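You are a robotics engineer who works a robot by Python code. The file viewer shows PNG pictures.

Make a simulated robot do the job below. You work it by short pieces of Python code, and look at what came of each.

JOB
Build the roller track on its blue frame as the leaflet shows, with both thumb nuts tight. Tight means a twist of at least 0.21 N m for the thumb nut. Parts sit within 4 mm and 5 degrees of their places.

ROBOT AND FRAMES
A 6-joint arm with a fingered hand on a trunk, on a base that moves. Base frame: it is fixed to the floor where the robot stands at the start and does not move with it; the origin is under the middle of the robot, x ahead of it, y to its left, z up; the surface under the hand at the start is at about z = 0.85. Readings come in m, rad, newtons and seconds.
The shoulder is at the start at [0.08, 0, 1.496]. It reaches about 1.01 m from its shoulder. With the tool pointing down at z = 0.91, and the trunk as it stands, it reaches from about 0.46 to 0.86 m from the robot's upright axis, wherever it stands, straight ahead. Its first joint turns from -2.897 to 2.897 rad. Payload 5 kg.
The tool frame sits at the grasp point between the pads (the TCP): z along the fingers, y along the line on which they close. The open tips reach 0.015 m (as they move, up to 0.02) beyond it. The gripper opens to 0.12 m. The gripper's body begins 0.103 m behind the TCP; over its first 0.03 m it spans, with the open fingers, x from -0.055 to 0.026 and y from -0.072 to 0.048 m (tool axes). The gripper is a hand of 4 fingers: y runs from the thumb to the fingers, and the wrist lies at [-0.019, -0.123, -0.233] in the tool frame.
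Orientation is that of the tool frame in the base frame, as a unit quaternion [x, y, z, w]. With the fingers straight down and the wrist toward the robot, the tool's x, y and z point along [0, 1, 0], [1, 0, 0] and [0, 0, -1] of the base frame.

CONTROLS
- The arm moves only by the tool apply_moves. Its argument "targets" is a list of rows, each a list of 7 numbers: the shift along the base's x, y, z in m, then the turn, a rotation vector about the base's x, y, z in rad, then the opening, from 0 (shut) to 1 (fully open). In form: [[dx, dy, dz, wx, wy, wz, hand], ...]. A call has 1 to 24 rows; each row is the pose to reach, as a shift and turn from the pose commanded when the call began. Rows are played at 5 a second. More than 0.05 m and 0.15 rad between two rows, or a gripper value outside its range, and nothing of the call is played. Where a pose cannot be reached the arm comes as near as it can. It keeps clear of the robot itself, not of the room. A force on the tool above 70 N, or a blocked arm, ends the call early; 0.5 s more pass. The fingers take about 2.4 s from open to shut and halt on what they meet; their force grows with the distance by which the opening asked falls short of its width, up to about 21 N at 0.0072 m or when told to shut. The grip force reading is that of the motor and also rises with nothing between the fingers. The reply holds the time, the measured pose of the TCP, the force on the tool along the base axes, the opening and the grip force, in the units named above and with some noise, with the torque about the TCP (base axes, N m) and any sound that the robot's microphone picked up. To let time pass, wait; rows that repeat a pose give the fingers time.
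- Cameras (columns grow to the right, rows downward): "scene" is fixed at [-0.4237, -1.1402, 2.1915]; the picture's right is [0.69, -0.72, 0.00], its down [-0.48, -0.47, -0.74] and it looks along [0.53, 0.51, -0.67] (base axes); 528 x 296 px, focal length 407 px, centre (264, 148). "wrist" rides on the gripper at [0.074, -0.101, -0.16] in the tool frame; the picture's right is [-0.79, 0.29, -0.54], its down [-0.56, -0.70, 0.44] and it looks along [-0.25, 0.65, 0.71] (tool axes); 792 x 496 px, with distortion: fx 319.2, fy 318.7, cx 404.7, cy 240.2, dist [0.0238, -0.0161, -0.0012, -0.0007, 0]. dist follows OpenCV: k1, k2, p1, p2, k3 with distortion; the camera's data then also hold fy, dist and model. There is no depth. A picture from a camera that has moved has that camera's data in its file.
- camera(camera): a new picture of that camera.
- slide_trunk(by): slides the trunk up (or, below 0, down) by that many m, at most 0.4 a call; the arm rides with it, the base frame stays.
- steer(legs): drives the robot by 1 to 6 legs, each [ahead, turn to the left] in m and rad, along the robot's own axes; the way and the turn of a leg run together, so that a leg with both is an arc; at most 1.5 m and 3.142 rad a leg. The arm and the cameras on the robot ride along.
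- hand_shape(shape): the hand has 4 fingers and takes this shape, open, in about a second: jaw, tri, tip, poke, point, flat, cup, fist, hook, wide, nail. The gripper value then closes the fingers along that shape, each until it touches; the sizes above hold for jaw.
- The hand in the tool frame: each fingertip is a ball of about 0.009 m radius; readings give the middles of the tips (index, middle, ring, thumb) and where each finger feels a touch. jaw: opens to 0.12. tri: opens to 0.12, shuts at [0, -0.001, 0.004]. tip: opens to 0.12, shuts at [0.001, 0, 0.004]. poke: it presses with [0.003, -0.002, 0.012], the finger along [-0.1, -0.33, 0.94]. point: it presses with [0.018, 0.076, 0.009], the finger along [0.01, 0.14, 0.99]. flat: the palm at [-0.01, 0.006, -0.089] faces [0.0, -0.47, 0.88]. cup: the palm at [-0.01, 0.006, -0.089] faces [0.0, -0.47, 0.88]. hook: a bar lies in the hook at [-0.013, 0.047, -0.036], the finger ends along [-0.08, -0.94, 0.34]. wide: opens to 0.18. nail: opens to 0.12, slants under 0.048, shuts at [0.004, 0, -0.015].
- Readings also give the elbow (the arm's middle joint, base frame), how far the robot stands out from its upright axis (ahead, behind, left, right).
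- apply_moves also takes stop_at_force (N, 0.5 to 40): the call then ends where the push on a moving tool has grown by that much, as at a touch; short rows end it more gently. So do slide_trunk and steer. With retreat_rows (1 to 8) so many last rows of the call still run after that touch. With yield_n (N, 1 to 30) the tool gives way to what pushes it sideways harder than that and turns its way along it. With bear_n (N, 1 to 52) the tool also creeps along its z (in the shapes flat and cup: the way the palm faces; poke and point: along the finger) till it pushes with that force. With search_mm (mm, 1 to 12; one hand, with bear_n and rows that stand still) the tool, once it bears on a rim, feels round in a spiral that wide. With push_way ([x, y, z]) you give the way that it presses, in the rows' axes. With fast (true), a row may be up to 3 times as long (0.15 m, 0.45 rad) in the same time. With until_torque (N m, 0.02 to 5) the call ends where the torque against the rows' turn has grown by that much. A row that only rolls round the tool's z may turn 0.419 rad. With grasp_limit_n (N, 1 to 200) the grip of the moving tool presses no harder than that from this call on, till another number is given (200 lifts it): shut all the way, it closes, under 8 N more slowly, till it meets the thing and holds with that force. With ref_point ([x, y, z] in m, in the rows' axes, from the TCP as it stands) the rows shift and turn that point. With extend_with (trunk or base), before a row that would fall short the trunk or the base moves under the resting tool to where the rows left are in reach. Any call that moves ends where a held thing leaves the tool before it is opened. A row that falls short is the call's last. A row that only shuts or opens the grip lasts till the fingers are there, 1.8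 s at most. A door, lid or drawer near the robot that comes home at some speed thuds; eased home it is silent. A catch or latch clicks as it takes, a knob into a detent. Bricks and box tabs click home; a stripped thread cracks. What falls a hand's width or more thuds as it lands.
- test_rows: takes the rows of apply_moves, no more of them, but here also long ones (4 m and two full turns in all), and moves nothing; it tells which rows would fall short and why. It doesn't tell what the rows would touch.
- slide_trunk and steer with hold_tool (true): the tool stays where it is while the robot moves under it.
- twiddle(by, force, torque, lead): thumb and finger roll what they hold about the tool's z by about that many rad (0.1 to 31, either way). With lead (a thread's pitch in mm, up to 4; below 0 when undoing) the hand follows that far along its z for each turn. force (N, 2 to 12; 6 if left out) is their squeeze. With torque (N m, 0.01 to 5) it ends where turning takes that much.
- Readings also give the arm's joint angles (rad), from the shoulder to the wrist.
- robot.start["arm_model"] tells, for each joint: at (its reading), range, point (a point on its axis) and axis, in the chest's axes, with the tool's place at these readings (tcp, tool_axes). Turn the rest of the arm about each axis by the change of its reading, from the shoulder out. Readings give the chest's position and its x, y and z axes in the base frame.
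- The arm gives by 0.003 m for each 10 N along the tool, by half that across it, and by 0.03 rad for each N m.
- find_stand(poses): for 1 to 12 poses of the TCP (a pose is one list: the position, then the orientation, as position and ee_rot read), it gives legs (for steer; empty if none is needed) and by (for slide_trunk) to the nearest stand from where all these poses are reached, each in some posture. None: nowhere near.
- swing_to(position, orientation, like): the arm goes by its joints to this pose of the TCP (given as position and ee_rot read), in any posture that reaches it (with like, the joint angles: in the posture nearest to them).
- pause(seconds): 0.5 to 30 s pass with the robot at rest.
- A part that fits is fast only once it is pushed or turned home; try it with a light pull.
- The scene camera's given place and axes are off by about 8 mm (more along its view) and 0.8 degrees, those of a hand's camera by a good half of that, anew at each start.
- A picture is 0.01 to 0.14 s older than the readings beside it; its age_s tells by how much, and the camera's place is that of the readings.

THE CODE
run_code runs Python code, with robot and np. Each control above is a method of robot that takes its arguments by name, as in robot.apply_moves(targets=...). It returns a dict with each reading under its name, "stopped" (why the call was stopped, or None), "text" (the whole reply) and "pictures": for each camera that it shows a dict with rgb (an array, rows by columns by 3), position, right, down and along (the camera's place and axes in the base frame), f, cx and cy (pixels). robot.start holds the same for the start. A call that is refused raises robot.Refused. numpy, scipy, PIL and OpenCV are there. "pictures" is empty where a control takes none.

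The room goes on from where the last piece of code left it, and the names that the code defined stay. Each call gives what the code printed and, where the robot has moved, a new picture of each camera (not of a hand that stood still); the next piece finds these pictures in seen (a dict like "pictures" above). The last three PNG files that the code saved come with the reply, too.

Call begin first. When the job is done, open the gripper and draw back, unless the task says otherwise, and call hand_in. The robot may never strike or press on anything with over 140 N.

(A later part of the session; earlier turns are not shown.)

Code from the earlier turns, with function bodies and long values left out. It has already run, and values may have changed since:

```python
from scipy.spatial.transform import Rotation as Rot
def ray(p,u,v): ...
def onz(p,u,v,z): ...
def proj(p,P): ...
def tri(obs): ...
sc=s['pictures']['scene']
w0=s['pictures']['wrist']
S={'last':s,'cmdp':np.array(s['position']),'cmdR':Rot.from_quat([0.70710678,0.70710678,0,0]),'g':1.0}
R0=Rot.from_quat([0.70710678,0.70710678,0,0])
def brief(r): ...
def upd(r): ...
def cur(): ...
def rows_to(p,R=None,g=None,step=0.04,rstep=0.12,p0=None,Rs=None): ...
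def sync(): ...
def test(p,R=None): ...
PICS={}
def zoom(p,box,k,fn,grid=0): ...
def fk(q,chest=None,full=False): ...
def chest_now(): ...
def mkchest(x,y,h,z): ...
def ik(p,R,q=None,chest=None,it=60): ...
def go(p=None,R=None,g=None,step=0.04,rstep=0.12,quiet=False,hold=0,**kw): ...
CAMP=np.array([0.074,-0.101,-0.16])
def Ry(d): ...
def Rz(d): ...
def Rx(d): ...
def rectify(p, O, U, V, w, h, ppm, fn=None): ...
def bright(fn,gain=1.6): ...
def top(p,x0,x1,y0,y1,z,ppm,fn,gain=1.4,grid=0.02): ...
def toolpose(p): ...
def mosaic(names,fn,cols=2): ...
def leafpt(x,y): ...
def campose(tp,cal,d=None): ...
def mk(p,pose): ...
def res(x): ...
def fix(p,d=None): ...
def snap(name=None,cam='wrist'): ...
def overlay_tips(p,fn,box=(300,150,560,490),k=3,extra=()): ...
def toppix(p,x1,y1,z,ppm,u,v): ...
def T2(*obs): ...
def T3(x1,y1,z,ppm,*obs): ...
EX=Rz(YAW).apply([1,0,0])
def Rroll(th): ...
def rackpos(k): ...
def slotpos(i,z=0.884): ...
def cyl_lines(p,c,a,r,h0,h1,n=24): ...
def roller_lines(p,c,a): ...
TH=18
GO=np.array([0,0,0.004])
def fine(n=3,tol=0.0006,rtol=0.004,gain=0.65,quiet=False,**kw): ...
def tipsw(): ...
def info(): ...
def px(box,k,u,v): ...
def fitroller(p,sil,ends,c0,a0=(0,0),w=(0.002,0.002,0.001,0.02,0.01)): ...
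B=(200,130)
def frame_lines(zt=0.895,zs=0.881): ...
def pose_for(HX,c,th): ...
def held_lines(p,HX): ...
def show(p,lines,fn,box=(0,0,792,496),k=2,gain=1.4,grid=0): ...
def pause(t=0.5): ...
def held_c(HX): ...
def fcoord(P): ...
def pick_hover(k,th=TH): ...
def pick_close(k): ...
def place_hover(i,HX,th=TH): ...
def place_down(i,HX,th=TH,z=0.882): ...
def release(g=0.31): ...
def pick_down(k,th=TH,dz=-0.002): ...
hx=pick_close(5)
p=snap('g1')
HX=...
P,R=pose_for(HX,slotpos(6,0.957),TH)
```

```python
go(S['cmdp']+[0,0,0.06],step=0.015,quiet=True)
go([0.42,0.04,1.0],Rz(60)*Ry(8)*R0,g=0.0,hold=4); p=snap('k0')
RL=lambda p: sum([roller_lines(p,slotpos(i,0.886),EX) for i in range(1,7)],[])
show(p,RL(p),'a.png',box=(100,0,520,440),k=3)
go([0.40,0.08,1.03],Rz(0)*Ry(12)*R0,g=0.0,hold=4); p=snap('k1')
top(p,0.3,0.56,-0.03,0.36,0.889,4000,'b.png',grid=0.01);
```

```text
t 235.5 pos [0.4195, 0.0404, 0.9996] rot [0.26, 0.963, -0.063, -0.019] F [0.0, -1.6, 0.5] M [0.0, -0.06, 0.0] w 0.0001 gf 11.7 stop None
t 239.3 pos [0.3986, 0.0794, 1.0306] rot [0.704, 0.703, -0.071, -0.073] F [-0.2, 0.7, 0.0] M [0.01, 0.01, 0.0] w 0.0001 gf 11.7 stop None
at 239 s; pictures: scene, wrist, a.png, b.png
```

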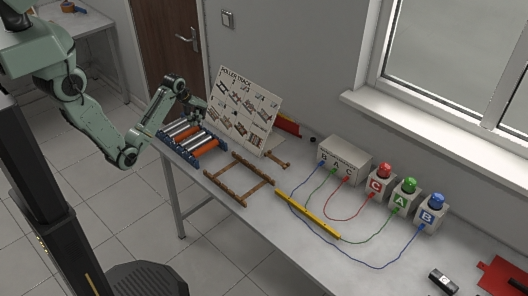

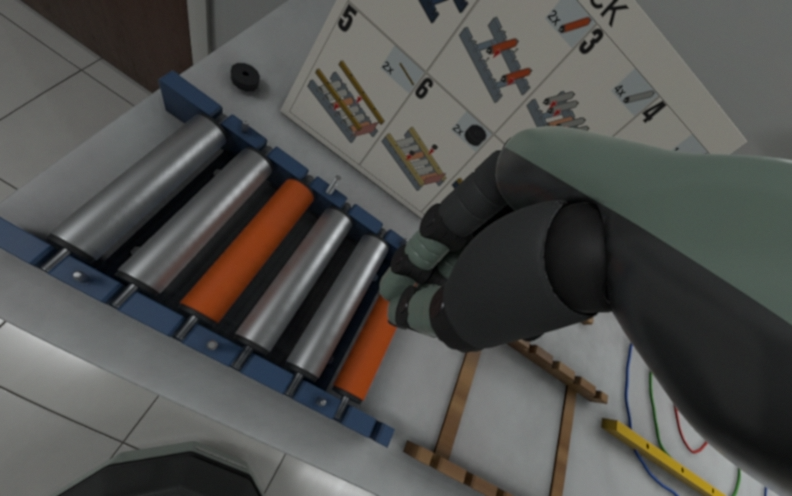

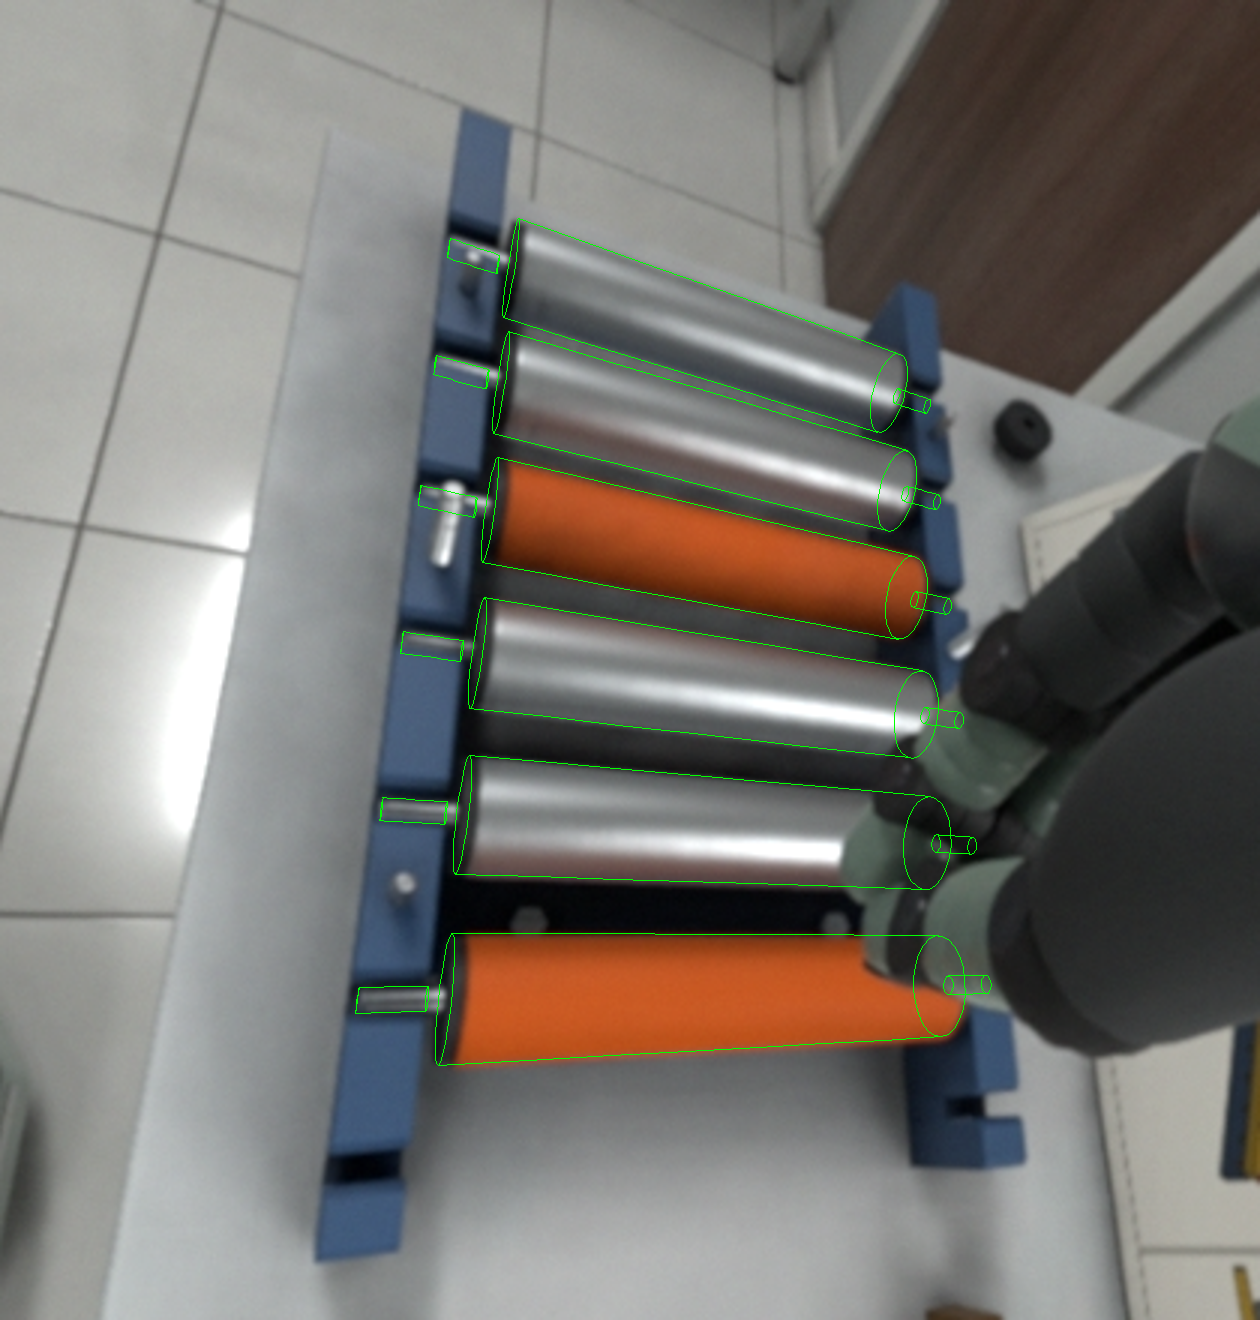

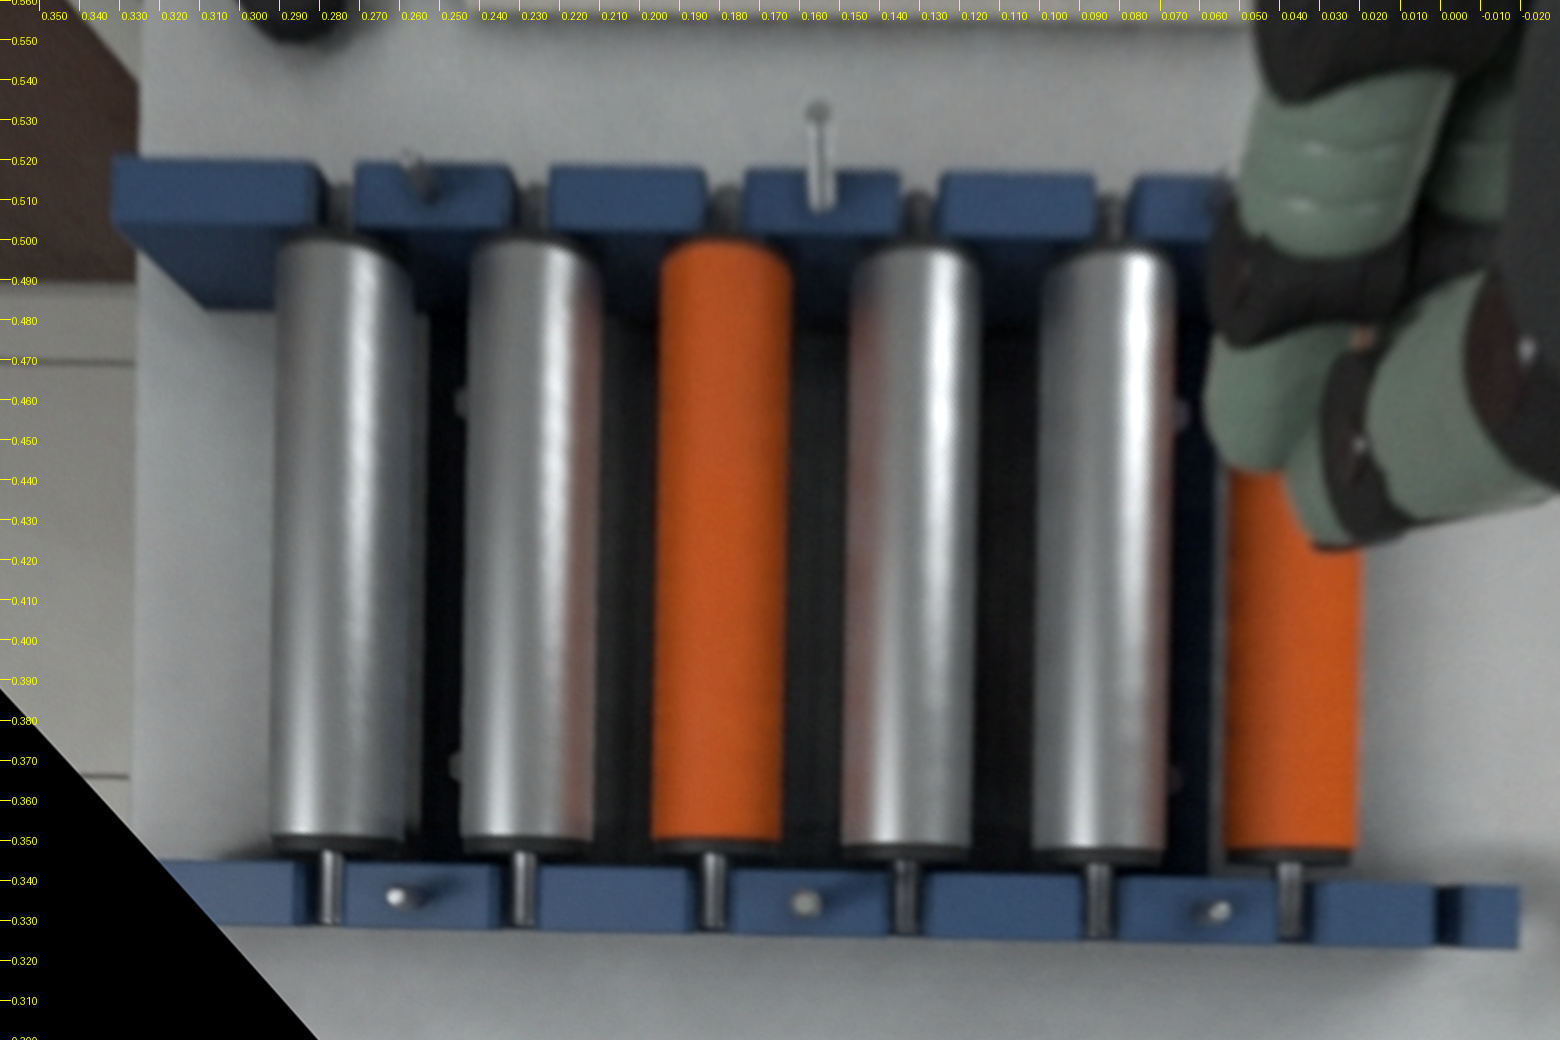

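```python
PICS['w0']=fix(w0); PICS['sc']=sc
def T(*obs): 
    x,e=tri([(PICS[n],u,v) for n,u,v in obs]); return x,e
print('sill corner',T(('w0',498,8),('r0',710,84),('sc',339.6,97)))
print('red top corner',T(('w0',324,62),('r2',618,424),('p1',377,55),('leaf2',369,221)))
print('red ear',T(('w0',319,100),('r2',566,442),('p1',368,90),('leaf2',356,258)))
print('nut2',T(('w0',348,109),('p1',392,97),('leaf2',386,262),('r2',586,490)))
print('box top FL',T(('w0',374,174),('p1',415,147),('sc',318,144.6)))
print('box top BL',T(('w0',422,111),('p1',458,97),('sc',333.6,134.4)))
print('leaf TR',T(('leaf2',434,120),('r0',586,47),('k1',746,144),('c3',675,116)))
print('leaf TL',T(('c0',574,39),('c5',444,49)))
print('leaf foot back R',T(('w0',278,95),('p1',340,84),('r1',441,143)))
print('wall base',onz(PICS['r2'],600,470,0.85),onz(PICS['w0'],380,120,0.85))
print(S['last']['stands out'],S['last']['chest position'])
```

```text
sill corner (array([ 0.8644, -0.3666,  1.1571]), [0.0145, 0.0067, 0.0091])
red top corner (array([ 0.8253, -0.1986,  0.9261]), [0.0032, 0.0015, 0.0013, 0.0005])
red ear (array([ 0.8231, -0.2195,  0.8542]), [0.0009, 0.0012, 0.0028, 0.0018])
nut2 (array([ 0.8442, -0.2694,  0.8656]), [0.002, 0.0016, 0.0018, 0.003])
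box top FL (array([ 0.7214, -0.3658,  0.9093]), [0.0263, 0.0262, 0.0516])
box top BL (array([ 0.8214, -0.383 ,  0.9798]), [0.003, 0.002, 0.0049])
leaf TR (array([ 0.7192, -0.1661,  1.1166]), [0.001, 0.0015, 0.0015, 0.0013])
leaf TL (array([0.7438, 0.2524, 1.1155]), [0.0004, 0.0004])
leaf foot back R (array([ 0.7599, -0.1704,  0.8563]), [0.0001, 0.0008, 0.0009])
wall base [ 0.9031 -0.2293  0.85  ] [ 0.9076 -0.3325  0.85  ]
[0.639, 0.296, 0.338, 0.338] [-0.1705, -0.0003, 1.5185]
at 239 s; pictures: none, as the robot has not moved
```

```python
q=np.array(S['last']['joint angles']); pp,Rt,pts,axs=fk(q,chest_now(),True); print(pts,np.linalg.norm(np.diff(pts,axis=0),axis=1))
p=snap(cam='scene')
L=[pts]+[np.array([pts[-1],pp])]
t=np.linspace(0,2*np.pi,20)[:,None]
for c,r_ in ((pts[1],0.08),(pts[2],0.06),(pts[3],0.05),(pts[4],0.05),(pts[5],0.04),(pp+Rt@CAMP,0.02)): L.append(c+r_*(np.cos(t)*p['right']+np.sin(t)*p['down']))
show(p,L,'a.png',box=(0,0,260,200),k=6);
```

```text
[[-0.0906 -0.0003  1.6236]
 [-0.0906 -0.0003  1.5186]
 [ 0.0232  0.0158  1.1261]
 [ 0.1341  0.0314  1.154 ]
 [ 0.3248  0.0586  1.2819]
 [ 0.3547  0.0586  1.2186]] [0.105  0.409  0.1154 0.2312 0.07  ]
at 241 s; pictures: a.png
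```

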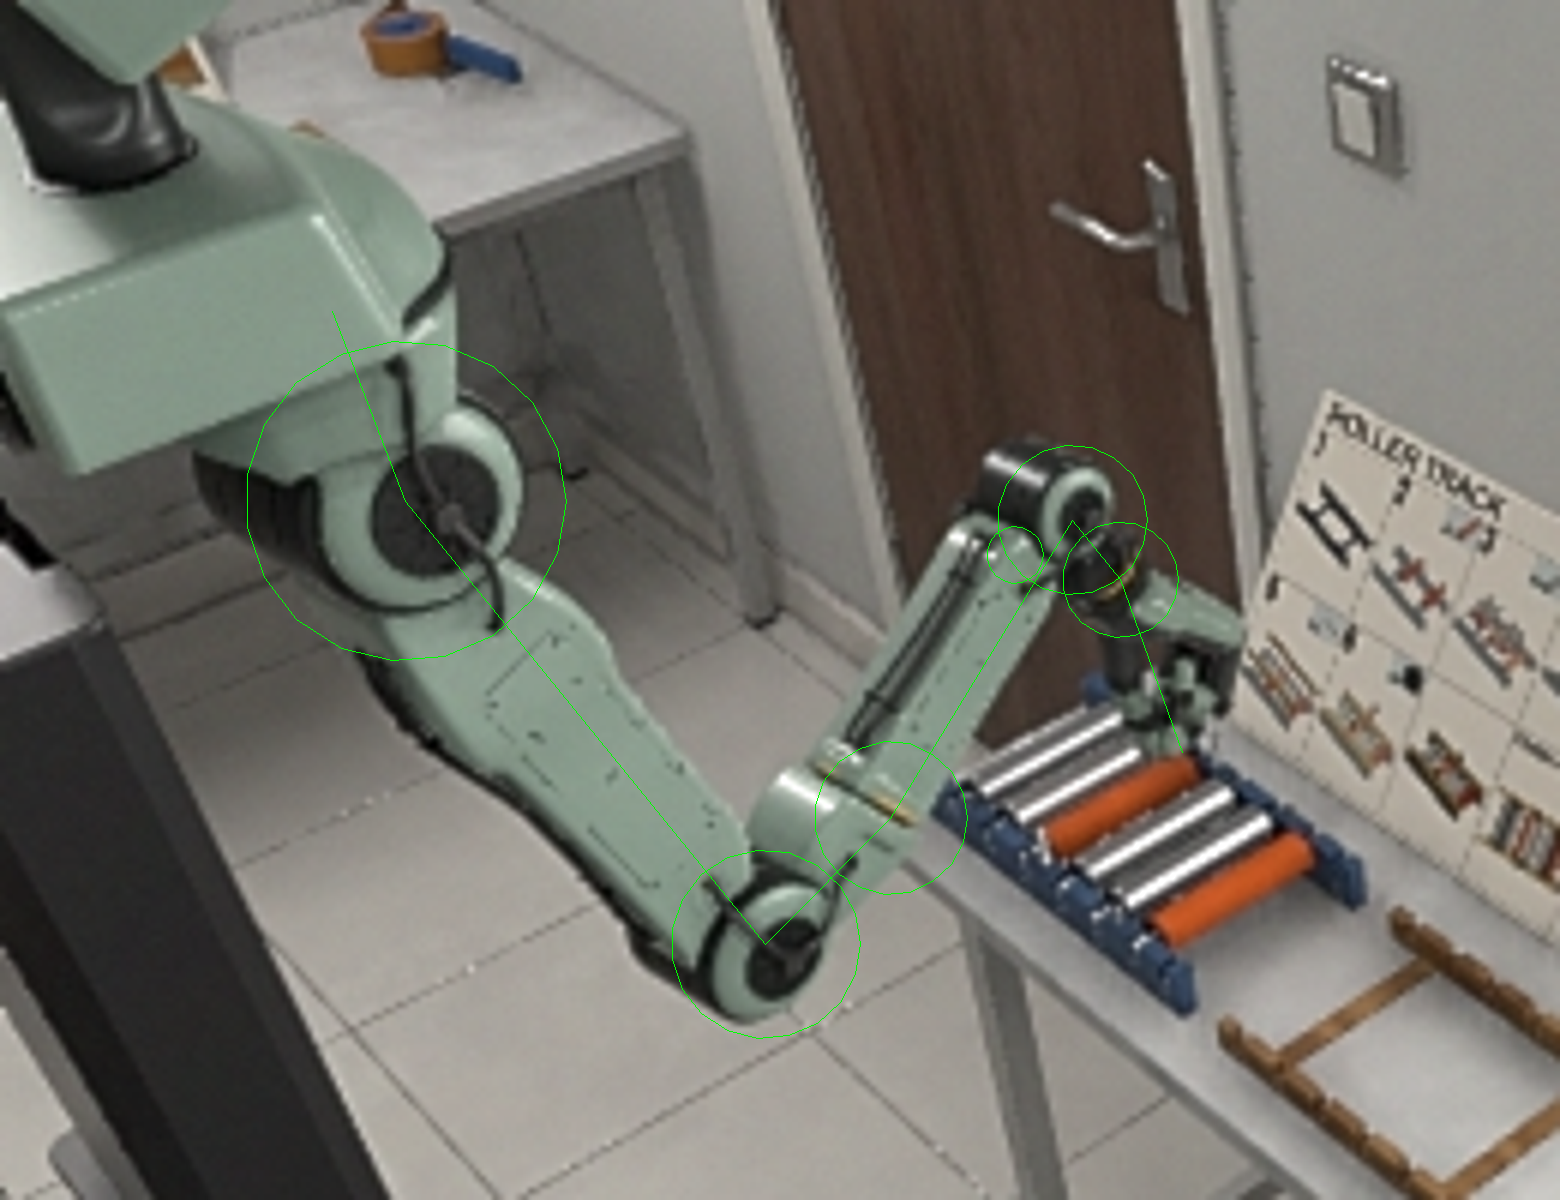

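```python
from scipy.spatial import cKDTree
def quad(a,b,c,d,n=45,m=35):
    a,b,c,d=map(np.array,(a,b,c,d)); u=np.linspace(0,1,n)[:,None,None]; v=np.linspace(0,1,m)[None,:,None]
    return ((a*(1-u)+b*u)*(1-v)+(d*(1-u)+c*u)*v).reshape(-1,3)
print(T(('c0',365,199),('c3',263,95),('k1',281,110),('f1',306,121),('c1',269,184)),T(('r1',348,171),('leaf2',246,383),('leaf1',358,362),('f0',413,297)))
LEAF=cKDTree(quad((0.582,-0.158,0.85),(0.607,0.262,0.85),(0.744,0.254,1.117),(0.719,-0.166,1.117)))
BOXES={'sill':([0.85,-2,1.10],[1.2,-0.35,1.18]),'box':([0.71,-0.6,0.85],[0.83,-0.37,0.985]),'lamps':([0.70,-1.0,0.85],[0.83,-0.6,1.03]),'frame':([0.32,-0.02,0.85],[0.52,0.335,0.93]),'table':([0.27,-2,0.80],[0.91,0.36,0.85])}
WALLX=0.905
def boxd(P,lo,hi):
    d=np.maximum(np.maximum(np.array(lo)-P,P-np.array(hi)),0); return np.linalg.norm(d,axis=1)
def spheres(q,chest,op=0.04):
    pp,Rt,pts,axs=fk(q,chest,True); C=[];Rr=[];N=[]
    def seg(a,b,r,n,nm):
        for t in np.linspace(0,1,n): C.append(a*(1-t)+b*t); Rr.append(r); N.append(nm)
    seg(pts[1],pts[2],0.065,8,'upper'); seg(pts[2],pts[3],0.055,4,'elbow'); seg(pts[3],pts[4],0.045,10,'fore'); seg(pts[4],pts[4],0.055,1,'wrist'); seg(pts[4],pts[5],0.042,4,'wrist2')
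    tl=lambda *v: pp+Rt@np.array(v)
    seg(pts[5],tl(-0.018,-0.03,-0.125),0.04,4,'palm0')
    for x in (-0.04,-0.015,0.008):
        seg(tl(x,-0.04,-0.13),tl(x,0.03,-0.10),0.022,5,'palm')
    for x in (-0.036,-0.012,0.011):
        seg(tl(x,0.035,-0.10),tl(x,0.035+op/3,-0.045),0.014,4,'fing')
    for x in (-0.012,0.011):
        seg(tl(x,0.035+op/3,-0.045),tl(x,0.009+op/2,0.004),0.011,5,'ftip')
    seg(tl(0,-0.05,-0.11),tl(0,-0.025-op/2,-0.05),0.02,4,'thumb'); seg(tl(0,-0.025-op/2,-0.05),tl(0,-0.009-op/2,0.004),0.012,5,'ttip')
    seg(tl(*CAMP),tl(*CAMP),0.03,1,'cam')
    return np.array(C),np.array(Rr),N
def clear(q,chest,op=0.04,skip=('table',)):
    C,Rr,N=spheres(q,chest,op); out={}
    ds={'leaf':LEAF.query(C)[0]-Rr,'wall':WALLX-C[:,0]-Rr}
    for k,(lo,hi) in BOXES.items():
        d=boxd(C,lo,hi)-Rr
        if k in skip: d=np.where([n in('ftip','ttip') for n in N],1,d)
        ds[k]=d
    return {k:(round(float(d.min()),3),N[d.argmin()]) for k,d in ds.items()}
def chk(P,R,chest=None,q=None,op=0.04,pr=True):
    chest=chest_now() if chest is None else chest
    q,e,m=ik(P,R,q,chest); c=clear(q,chest,op)
    if pr: print(np.round(P,3),'q',np.round(q,2),'err',e,'marg',m,{k:v for k,v in c.items() if v[0]<0.08})
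    return q,e,m,c
def chkpath(P,R,P0=None,Rs=None,chest=None,q=None,op=0.04,n=12):
    chest=chest_now() if chest is None else chest; P0=S['cmdp'] if P0 is None else np.array(P0); Rs=S['cmdR'] if Rs is None else Rs
    w=(R*Rs.inv()).as_rotvec(); worst={};mm=9;ee=0
    for t in np.linspace(0,1,n+1):
        q,e,m,c=chk(P0*(1-t)+np.array(P)*t,Rot.from_rotvec(w*t)*Rs,chest,q,op,False); mm=min(mm,m);ee=max(ee,e)
        for k,v in c.items():
            if k not in worst or v[0]<worst[k][0]: worst[k]=v
    print('path to',np.round(P,3),'q',np.round(q,2),'err',ee,'marg',mm,{k:v for k,v in worst.items() if v[0]<0.08}); return q
ch=mkchest(0.08,0,0,1.5185)
Rv=Rz(60)*Ry(-15)*R0
q=chkpath([0.45,-0.32,1.08],Rv)
q=chkpath([0.78,-0.27,1.08],Rv,[0.70,-0.32,1.08],Rv,ch,q)
Rv2=Rz(80)*Ry(-25)*R0
q=chkpath([0.83,-0.20,1.10],Rv2,[0.78,-0.27,1.08],Rv,ch,q)
```

```text
(array([0.5816, 0.2508, 0.8567]), [0.0022, 0.0005, 0.0014, 0.0032, 0.0012]) (array([ 0.5786, -0.1663,  0.8535]), [0.0003, 0.0013, 0.0005, 0.0013])
path to [ 0.45 -0.32  1.08] q [ 0.8   0.85  0.    0.82  0.91 -1.85 -1.67] err 0.0001 marg 0.158 {'frame': (0.079, 'ftip')}
path to [ 0.78 -0.27  1.08] q [ 0.67  0.99  0.    0.54  0.9  -1.66 -1.7 ] err 0.0001 marg 0.157 {'wall': (0.062, 'fing'), 'sill': (0.039, 'palm'), 'box': (0.079, 'ttip')}
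path to [ 0.83 -0.2   1.1 ] q [ 0.56  1.22  0.    0.07  0.94 -1.74 -2.03] err 0.0615 marg 0.033 {'leaf': (0.04, 'ftip'), 'wall': (0.056, 'fing'), 'sill': (0.037, 'palm')}
at 241 s; pictures: none, as the robot has not moved
```

```python
go([0.32,0.0,1.08],R0,g=0.3)
r=upd(robot.slide_trunk(by=0.035)); 
def drive(x,y,h,back=False,**kw):
    X,Y,H=S['last']['robot x, y, heading']; d=np.hypot(x-X,y-Y); a=np.arctan2(y-Y,x-X)
    if back: a+=np.pi; d=-d
    wrap=lambda t:(t+np.pi)%(2*np.pi)-np.pi
    legs=[[0,float(wrap(a-H))],[float(d),0],[0,float(wrap(h-a))]]; legs=[l for l in legs if abs(l[0])+abs(l[1])>0.004]; print(legs)
    r=upd(robot.steer(legs=legs,**kw)); print(r['stopped']); r=pause(); sync(); print(r['robot x, y, heading'],r['chest position'],r['position'])
drive(0.10,-0.17,0.0)
for P,R in (([0.77,-0.27,1.05],Rz(75)*R0),([0.76,-0.27,1.05],Rz(60)*R0),([0.75,-0.27,1.07],Rz(45)*R0)):
    chkpath(P,R); print('cam',np.array(P)+R.apply(CAMP))
```

```text
t 245.2 pos [0.3201, -0.0008, 1.0789] rot [0.707, 0.707, 0.001, 0.003] F [0.3, 0.6, 1.0] M [0.02, 0.0, -0.01] w 0.0351 gf 0.1 stop None
[[0, -0.557166230120453], [0.3180321052975627, 0], [0, 0.5561662301204531]]
None
[0.098, -0.1679, 0.005] [0.0983, -0.1681, 1.5532] [0.5878, -0.1638, 1.1146]
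path to [ 0.77 -0.27  1.05] q [ 0.38  0.66  0.    1.1   0.66 -1.79 -1.54] err 0 marg 0.178 {'leaf': (0.005, 'fing'), 'wall': (0.067, 'palm'), 'sill': (0.038, 'palm')}
cam [ 0.6724 -0.3484  1.21  ]
path to [ 0.76 -0.27  1.05] q [ 0.39  0.54  0.    1.32  0.65 -1.72 -1.29] err 0 marg 0.178 {'leaf': (0.008, 'fing'), 'wall': (0.073, 'palm'), 'sill': (0.056, 'palm')}
cam [ 0.6454 -0.3205  1.21  ]
path to [ 0.75 -0.27  1.07] q [ 0.39  0.45  0.    1.53  0.59 -1.67 -1.02] err 0 marg 0.178 {'leaf': (0.018, 'fing'), 'sill': (0.065, 'palm')}
cam [ 0.6263 -0.2891  1.23  ]
at 253 s; pictures: scene, wrist
```

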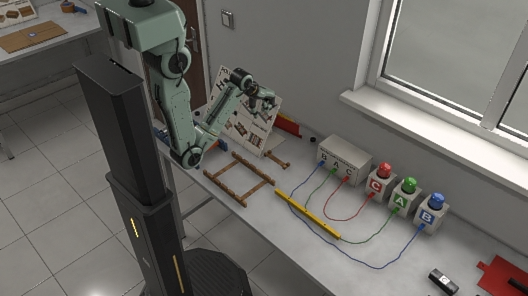

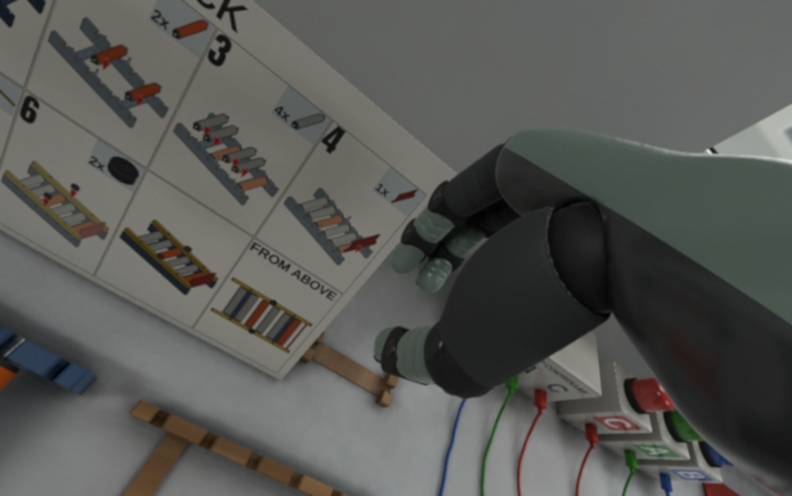

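```python
snap('v0')
def sgo(P,R=None,minc=0.015,op=0.04,skip=(),**kw):
    R=S['cmdR'] if R is None else R
    P0=S['cmdp'];Rs=S['cmdR'];w=(R*Rs.inv()).as_rotvec();q=None;worst={};mm=9;ee=0
    for t in np.linspace(0,1,13)[1:]:
        q,e,m,c=chk(P0*(1-t)+np.array(P)*t,Rot.from_rotvec(w*t)*Rs,None,q,op,False); mm=min(mm,m);ee=max(ee,e)
        for k,v in c.items():
            if k not in skip and (k not in worst or v[0]<worst[k][0]): worst[k]=v
    print('  chk err',ee,'marg',mm,{k:v for k,v in worst.items() if v[0]<0.05})
    assert ee<0.002 and mm>0.0 and min(v[0] for v in worst.values())>=minc,'blocked'
    r=go(P,R,**kw); assert S['ok'] or kw.get('stop_at_force'); return r
sgo([0.62,-0.30,1.08],Rz(30)*R0)
sgo([0.74,-0.29,1.06],Rz(45)*R0,hold=4); snap('v1')
sgo([0.77,-0.27,1.05],Rz(65)*R0,hold=4); snap('v2')
mosaic(['v1'],'a.png',1)
```

```text
chk err 0 marg 0.196 {}
t 255.0 pos [0.6205, -0.2999, 1.0815] rot [0.501, 0.865, -0.003, -0.002] F [-0.4, 0.1, -0.1] M [0.0, 0.01, -0.02] w 0.0351 gf 0.1 stop None
  chk err 0 marg 0.238 {}
t 256.8 pos [0.7411, -0.2895, 1.0588] rot [0.382, 0.924, -0.001, -0.003] F [-0.2, 0.3, 0.1] M [-0.01, -0.01, -0.01] w 0.0351 gf 0.0 stop None
  chk err 0.0001 marg 0.28 {'sill': (0.044, 'palm')}
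t 258.3 pos [0.7698, -0.2704, 1.0495] rot [0.219, 0.976, 0.0, -0.002] F [1.3, 0.8, -0.1] M [0.02, -0.01, -0.03] w 0.0351 gf 0.0 stop None
at 258 s; pictures: scene, wrist, a.png
```

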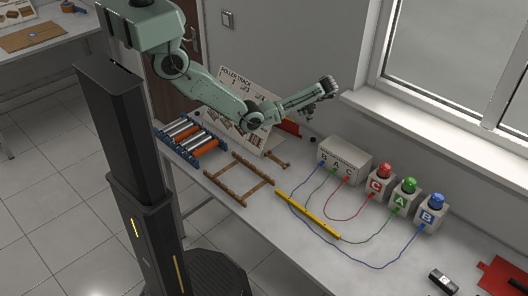

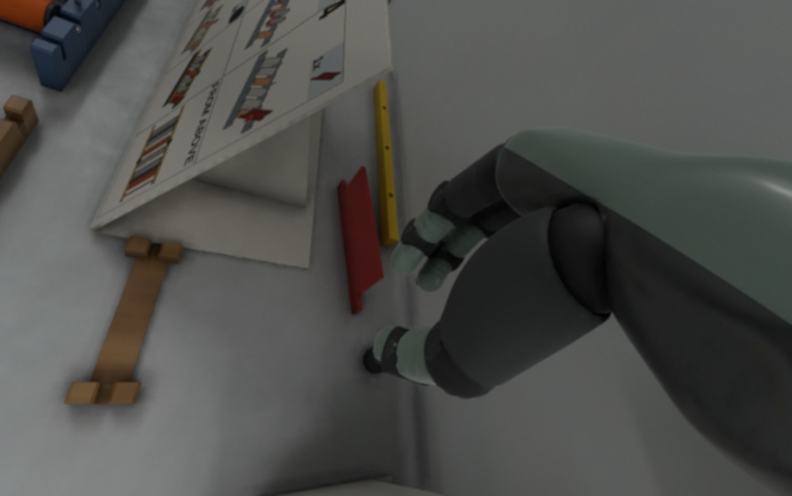

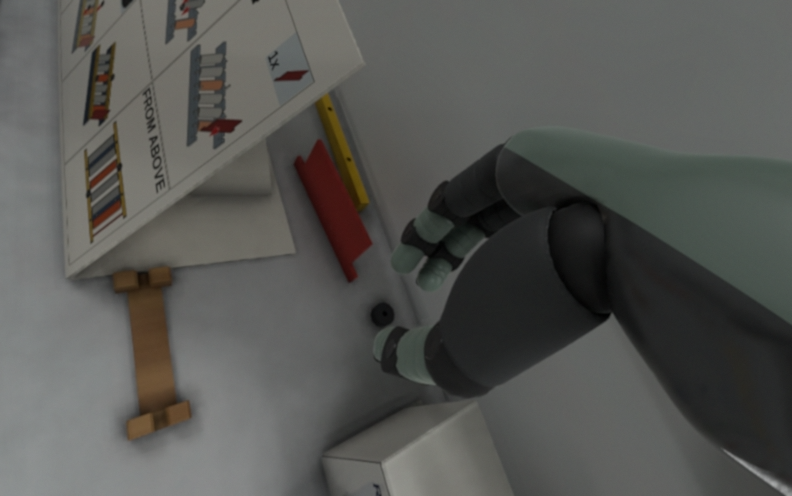

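```python
show(PICS['v1'],[],'a.png',box=(270,70,430,340),k=5,gain=1.8,grid=10)
show(PICS['v2'],[],'b.png',box=(290,60,450,330),k=5,gain=1.8,grid=10)
top(PICS['v2'],0.70,0.96,-0.32,0.36,0.868,2200,'c.png',gain=1.8);
```

```text
at 258 s; pictures: a.png, b.png, c.png
```

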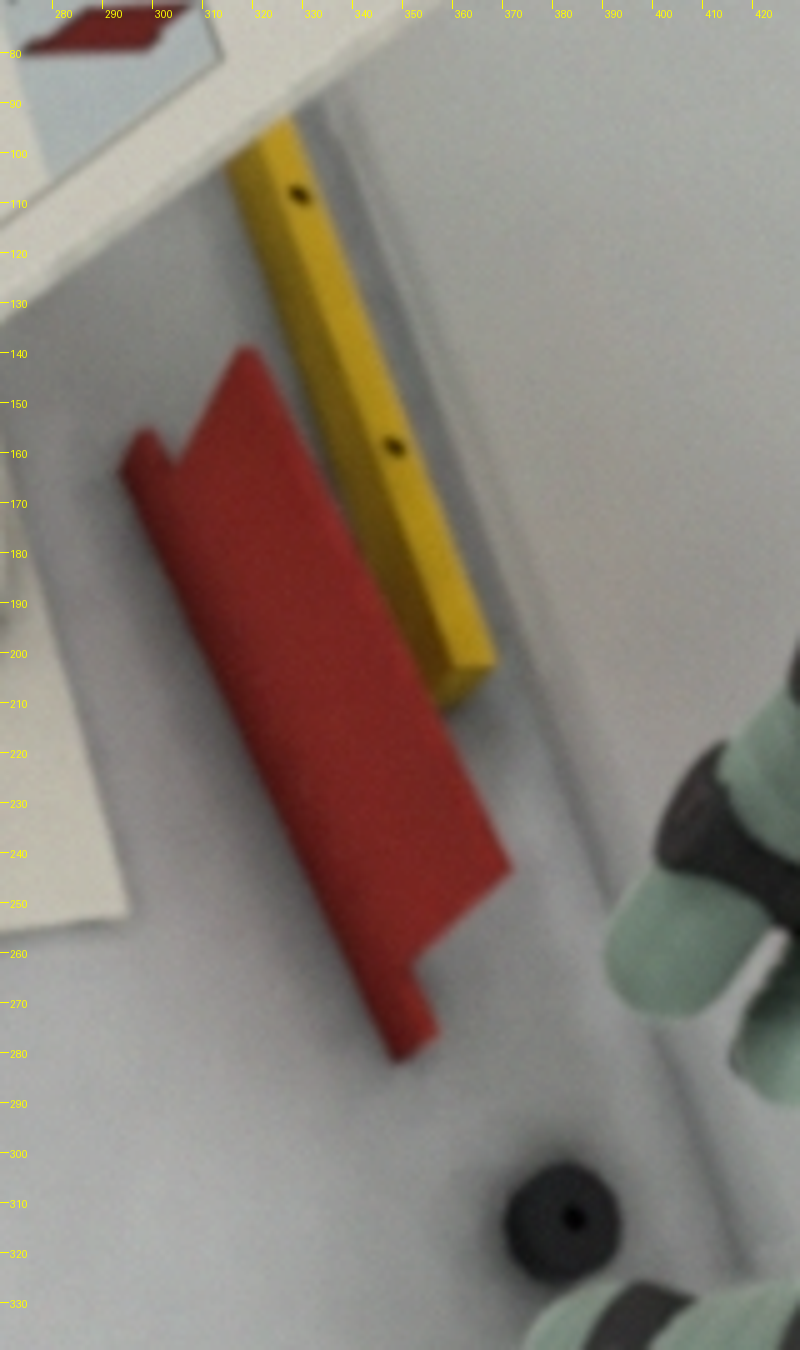

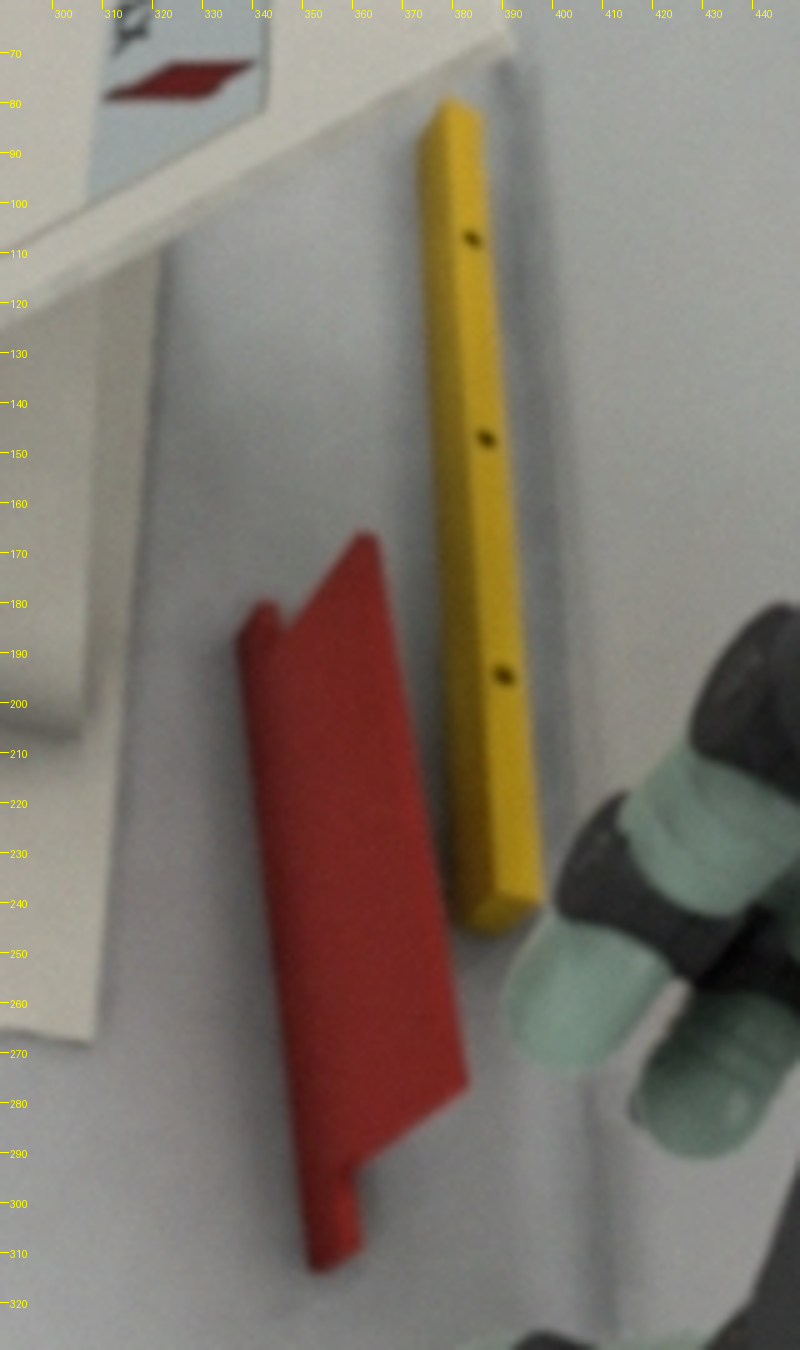

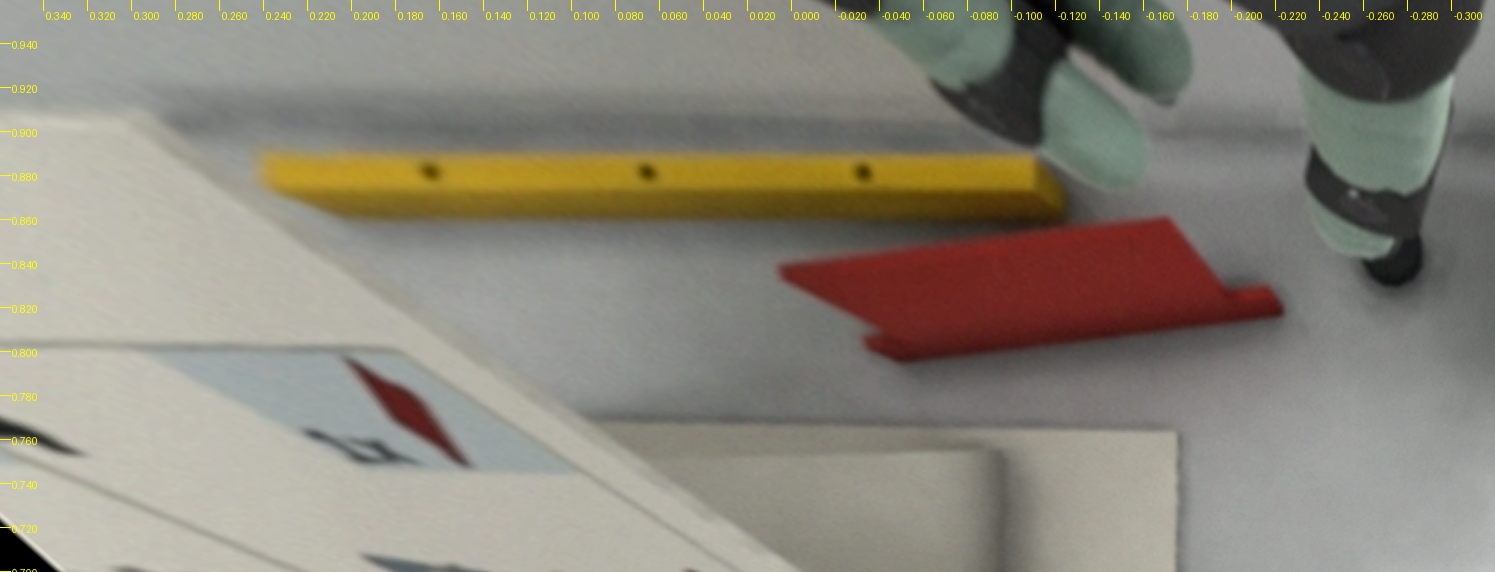

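```python
A=lambda u,v:('v1',*px((270,70),5,u,v)); Bq=lambda u,v:('v2',*px((290,60),5,u,v))
print('plate top far',T(A(246,346),Bq(366,533)))
print('plate top near',T(A(511,868),Bq(466,1085),('r2',618,424),('leaf2',369,221)))
print('ear far top',T(A(146,428),Bq(266,600)))
print('ear near top',T(A(437,1035),Bq(360,1248)))
print('ear near bot',T(A(398,1062),Bq(316,1273)))
print('ear near bot z',onz(PICS['v1'],*A(395,1062)[1:],0.85),onz(PICS['v2'],*Bq(312,1272)[1:],0.85))
print('ear far bot z',onz(PICS['v1'],*A(119,472)[1:],0.85),onz(PICS['v2'],*Bq(236,640)[1:],0.85))
print('notch near',T(A(413,962),Bq(353,1172)))
print('bar hole R',T(A(394,447),Bq(504,676)))
print('bar hole M',T(A(299,195),Bq(486,439)))
for z in (0.87,0.875):
    print(z,[onz(PICS['v2'],*Bq(*uv)[1:],z) for uv in ((504,676),(486,439),(472,239))])
print('nut top',T(A(574,1218),('w0',349,108),('leaf2',388,260)), onz(PICS['v1'],*A(574,1218)[1:],0.866))
print('leaf TR',T(('v1',365,65),('v2',392,68),('leaf2',434,120)))
print('foot',T(('v1',295,253),('v2',309,268)))
print('brace',T(('v1',271,194),('v2',306,206)))
print('box back-left top',T(('v1',474,402),('w0',422,111),('p1',458,97)), T(('v1',381,462),('w0',374,174)))
print('wall',onz(PICS['v2'],*Bq(600,1300)[1:],0.85),onz(PICS['v2'],*Bq(555,500)[1:],0.85),onz(PICS['v1'],*A(700,1150)[1:],0.85))
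```

```text
plate top far (array([ 0.8083, -0.0475,  0.9201]), [0.0004, 0.0004])
plate top near (array([ 0.8251, -0.1981,  0.9266]), [0.0009, 0.0009, 0.0009, 0.0003])
ear far top (array([ 0.804 , -0.0315,  0.8663]), [0.0005, 0.0005])
ear near top (array([ 0.8332, -0.2145,  0.8592]), [0.0008, 0.0008])
ear near bot (array([ 0.8326, -0.2139,  0.8364]), [0.0004, 0.0004])
ear near bot z [ 0.8237 -0.2176  0.85  ] [ 0.8255 -0.2177  0.85  ]
ear far bot z [ 0.8003 -0.0348  0.85  ] [ 0.8022 -0.0345  0.85  ]
notch near (array([ 0.8308, -0.1958,  0.8623]), [0.0002, 0.0002])
bar hole R (array([ 0.8825, -0.031 ,  0.8653]), [0.0007, 0.0007])
bar hole M (array([0.8808, 0.0652, 0.8676]), [0.0008, 0.0008])
0.87 [array([ 0.8801, -0.0343,  0.87  ]), array([0.88  , 0.0634, 0.87  ]), array([0.8804, 0.1613, 0.87  ])]
0.875 [array([ 0.8768, -0.0388,  0.875 ]), array([0.8767, 0.0574, 0.875 ]), array([0.8771, 0.1539, 0.875 ])]
nut top (array([ 0.8486, -0.2711,  0.8675]), [0.0006, 0.0018, 0.0024]) [ 0.8489 -0.271   0.866 ]
leaf TR (array([ 0.7264, -0.1682,  1.1145]), [0.0012, 0.0006, 0.0007])
foot (array([ 0.774 , -0.1606,  0.8344]), [0.0012, 0.0012])
brace (array([ 0.7592, -0.0827,  0.8514]), [0.0018, 0.0018])
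box back-left top (array([ 0.8398, -0.3853,  0.9687]), [0.0022, 0.0018, 0.0029]) (array([ 0.7964, -0.4032,  0.8248]), [0.0203, 0.0203])
wall [ 0.9092 -0.2184  0.85  ] [0.9205 0.0707 0.85  ] [ 0.9074 -0.2616  0.85  ]
at 258 s; pictures: none, as the robot has not moved
```

```python
LEAF=cKDTree(quad((0.578,-0.168,0.85),(0.582,0.252,0.85),(0.744,0.254,1.117),(0.724,-0.168,1.117)))
BOXES['brace']=([0.62,-0.09,0.85],[0.765,0.2,1.0]); BOXES['box']=([0.73,-0.62,0.85],[0.845,-0.38,0.98]); WALLX=0.91
PY=7.1; PD=Rz(PY).apply([0,1,0]); PN=Rz(PY).apply([1,0,0]); PC=np.array([0.8155,-0.125,0.85])
def Rtilt(yaw,phi,pit=0): return Rz(yaw)*Ry(pit)*Rx(phi)*R0
print(Rtilt(0,30).apply([-0.019,-0.123,-0.233]))
for ch in (chest_now(),mkchest(0.1,-0.17,0,1.45),mkchest(0.15,-0.3,0,1.5)):
  print(ch[0])
  for s_ in (0,0.02,0.04):
    for phi in (20,30,40,50):
        R=Rtilt(PY,phi); P=PC-PD*s_+[0,0,0.058]-R.apply(GO)
        q,e,m,c=chk(P,R,ch,op=0.025,pr=False); print(s_,phi,np.round(q,1),e,m,{k:v for k,v in c.items() if v[0]<0.045})
```

```text
[-0.123  -0.133   0.1923]
[ 0.0979 -0.1679  1.5543]
0 20 [ 0.1  0.4  0.   1.1  0.5 -0.9 -0.3] 0.0 1.022 {'leaf': (-0.024, 'cam'), 'wall': (0.031, 'fing'), 'brace': (0.036, 'ttip')}
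0 30 [ 0.2  0.5  0.   0.9  0.8 -1.  -0.5] 0.0 0.873 {'leaf': (-0.021, 'cam'), 'wall': (0.031, 'fing'), 'brace': (0.036, 'ttip')}
0 40 [ 0.3  0.6  0.   0.7  1.  -1.  -0.6] 0.0 0.634 {'leaf': (-0.007, 'cam'), 'wall': (0.03, 'fing'), 'brace': (0.036, 'ttip')}
0 50 [ 0.3  0.8  0.   0.1  1.3 -1.  -0.9] 0.0105 0.092 {'leaf': (0.017, 'cam'), 'wall': (0.036, 'palm'), 'box': (0.034, 'wrist'), 'brace': (0.032, 'ttip')}
0.02 20 [ 0.2  0.4  0.   1.   0.6 -1.  -0.4] 0.0 0.994 {'leaf': (-0.021, 'cam'), 'wall': (0.029, 'fing')}
0.02 30 [ 0.2  0.5  0.   0.9  0.8 -1.  -0.5] 0.0001 0.832 {'leaf': (-0.017, 'cam'), 'wall': (0.028, 'fing')}
0.02 40 [ 0.3  0.6  0.   0.6  1.  -1.  -0.7] 0.0 0.56 {'leaf': (0.012, 'cam'), 'wall': (0.028, 'fing')}
0.02 50 [ 0.3  0.8  0.   0.   1.3 -1.  -1. ] 0.0143 0.01 {'leaf': (0.032, 'cam'), 'wall': (0.039, 'fing'), 'box': (0.032, 'wrist')}
0.04 20 [ 0.2  0.5  0.   1.   0.6 -1.  -0.4] 0.0 0.961 {'leaf': (-0.02, 'cam'), 'wall': (0.026, 'fing')}
0.04 30 [ 0.3  0.5  0.   0.8  0.8 -1.  -0.6] 0.0001 0.783 {'leaf': (-0.0, 'cam'), 'wall': (0.026, 'fing')}
0.04 40 [ 0.3  0.6  0.   0.5  1.  -1.  -0.7] 0.0 0.459 {'leaf': (0.031, 'cam'), 'wall': (0.025, 'fing')}
0.04 50 [ 0.4  0.8  0.   0.   1.3 -1.  -1. ] 0.0196 -0.019 {'wall': (0.042, 'fing'), 'box': (0.031, 'wrist2')}
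[ 0.1  -0.17  1.45]
0 20 [ 0.1  0.4  0.   1.4  0.5 -1.2 -0.2] 0.0001 0.782 {'leaf': (-0.024, 'cam'), 'wall': (0.031, 'fing'), 'brace': (0.036, 'ttip')}
0 30 [ 0.2  0.4  0.   1.3  0.6 -1.2 -0.2] 0.0 0.785 {'leaf': (-0.021, 'cam'), 'wall': (0.031, 'fing'), 'brace': (0.036, 'ttip')}
0 40 [ 0.2  0.4  0.   1.2  0.8 -1.2 -0.3] 0.0 0.786 {'leaf': (-0.007, 'cam'), 'wall': (0.03, 'fing'), 'brace': (0.036, 'ttip')}
0 50 [ 0.3  0.5  0.   1.   1.  -1.2 -0.3] 0.0 0.782 {'leaf': (0.023, 'cam'), 'wall': (0.03, 'palm'), 'box': (0.027, 'wrist'), 'brace': (0.036, 'ttip')}
0.02 20 [ 0.2  0.4  0.   1.4  0.5 -1.2 -0.2] 0.0 0.773 {'leaf': (-0.022, 'cam'), 'wall': (0.029, 'fing')}
0.02 30 [ 0.2  0.4  0.   1.3  0.7 -1.2 -0.2] 0.0 0.773 {'leaf': (-0.017, 'cam'), 'wall': (0.028, 'fing')}
0.02 40 [ 0.3  0.5  0.   1.1  0.9 -1.2 -0.3] 0.0 0.771 {'leaf': (0.012, 'cam'), 'wall': (0.028, 'fing')}
0.02 50 [ 0.3  0.5  0.   1.   1.  -1.2 -0.4] 0.0 0.765 {'leaf': (0.042, 'cam'), 'wall': (0.027, 'palm'), 'box': (0.017, 'wrist')}
0.04 20 [ 0.2  0.4  0.   1.4  0.5 -1.2 -0.2] 0.0 0.765 {'leaf': (-0.02, 'cam'), 'wall': (0.026, 'fing')}
0.04 30 [ 0.3  0.5  0.   1.2  0.7 -1.2 -0.3] 0.0 0.761 {'leaf': (-0.0, 'cam'), 'wall': (0.026, 'fing')}
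0.04 40 [ 0.3  0.5  0.   1.1  0.9 -1.2 -0.3] 0.0 0.757 {'leaf': (0.031, 'cam'), 'wall': (0.025, 'fing')}
0.04 50 [ 0.4  0.6  0.   0.9  1.  -1.3 -0.4] 0.0 0.75 {'wall': (0.025, 'palm'), 'box': (0.011, 'wrist')}
[ 0.15 -0.3   1.5 ]
0 20 [-0.1  0.2  0.   1.5  0.3 -1.1  0.1] 0.0 0.951 {'leaf': (-0.024, 'cam'), 'wall': (0.031, 'fing'), 'brace': (0.036, 'ttip')}
0 30 [-0.1  0.3  0.   1.4  0.5 -1.  -0. ] 0.0 0.979 {'leaf': (-0.021, 'cam'), 'wall': (0.031, 'fing'), 'brace': (0.036, 'ttip')}
0 40 [ 0.   0.3  0.   1.3  0.8 -1.  -0.1] 0.0 0.994 {'leaf': (-0.007, 'cam'), 'wall': (0.03, 'fing'), 'brace': (0.036, 'ttip')}
0 50 [ 0.1  0.3  0.   1.2  1.  -1.  -0.2] 0.0 0.994 {'leaf': (0.023, 'cam'), 'wall': (0.03, 'palm'), 'box': (0.027, 'wrist'), 'brace': (0.036, 'ttip')}
0.02 20 [-0.1  0.2  0.   1.5  0.3 -1.1  0. ] 0.0 0.938 {'leaf': (-0.021, 'cam'), 'wall': (0.029, 'fing')}
0.02 30 [-0.   0.3  0.   1.4  0.6 -1.  -0.1] 0.0 0.959 {'leaf': (-0.017, 'cam'), 'wall': (0.028, 'fing')}
0.02 40 [ 0.1  0.3  0.   1.3  0.8 -1.  -0.2] 0.0 0.968 {'leaf': (0.012, 'cam'), 'wall': (0.028, 'fing')}
0.02 50 [ 0.1  0.3  0.   1.1  1.  -1.  -0.3] 0.0001 0.963 {'leaf': (0.042, 'cam'), 'wall': (0.027, 'palm'), 'box': (0.017, 'wrist')}
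0.04 20 [-0.   0.3  0.   1.5  0.4 -1.1 -0. ] 0.0 0.925 {'leaf': (-0.02, 'cam'), 'wall': (0.026, 'fing')}
0.04 30 [ 0.   0.3  0.   1.4  0.6 -1.1 -0.1] 0.0 0.939 {'leaf': (-0.0, 'cam'), 'wall': (0.026, 'fing')}
0.04 40 [ 0.1  0.3  0.   1.3  0.8 -1.1 -0.2] 0.0001 0.943 {'leaf': (0.031, 'cam'), 'wall': (0.025, 'fing')}
0.04 50 [ 0.1  0.3  0.   1.1  1.  -1.1 -0.3] 0.0 0.934 {'wall': (0.025, 'palm'), 'box': (0.011, 'wrist')}
at 258 s; pictures: none, as the robot has not moved
```

```python
Rp=Rtilt(PY,42); GP=PC-PD*0.035+[0,0,0.055]; Pp=GP-Rp.apply(GO); ZP=Rp.apply([0,0,1])
sgo([0.76,-0.29,1.06],Rz(20)*R0,g=0.25)
sgo([0.79,-0.25,1.02],Rtilt(PY,25))
sgo(Pp-ZP*0.075,Rp,hold=3); fine()
def plate_lines(c,d,up=np.array([0,0,1.]),th=0.004,H=0.075,E=0.018,hb=0.075,he=0.094):
    n=np.cross(d,up);L=[]
    for sg in (-1,1):
        P=np.array([c+n*sg*th/2+d*a+up*b for a,b in [(-he,0),(0,0),(he,0),(he,E),(hb,E),(hb,H),(0,H),(-hb,H),(-hb,E),(-he,E),(-he,0)]]); L+=[P[i:i+2] for i in range(len(P)-1)]
    return L
p=snap('pl0'); show(p,plate_lines(PC,PD),'a.png',box=(200,100,560,450),k=4,gain=1.8);
```

```text
chk err 0 marg 0.299 {'sill': (0.036, 'palm')}
t 260.1 pos [0.7611, -0.2905, 1.0607] rot [0.574, 0.819, 0.001, -0.001] F [0.6, 0.1, 1.0] M [0.0, 0.03, 0.0] w 0.0291 gf 0.0 stop None
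  chk err 0 marg 0.529 {'sill': (0.012, 'palm')}
Traceback (most recent call last):
  File "code44", line 4, in <module>
    sgo([0.79,-0.25,1.02],Rtilt(PY,25))
    ~~~^^^^^^^^^^^^^^^^^^^^^^^^^^^^^^^^
  File "code40", line 11, in sgo
    assert ee<0.002 and mm>0.0 and min(v[0] for v in worst.values())>=minc,'blocked'
           ^^^^^^^^^^^^^^^^^^^^^^^^^^^^^^^^^^^^^^^^^^^^^^^^^^^^^^^^^^^^^^^
AssertionError: blocked
at 260 s; pictures: scene, wrist
```

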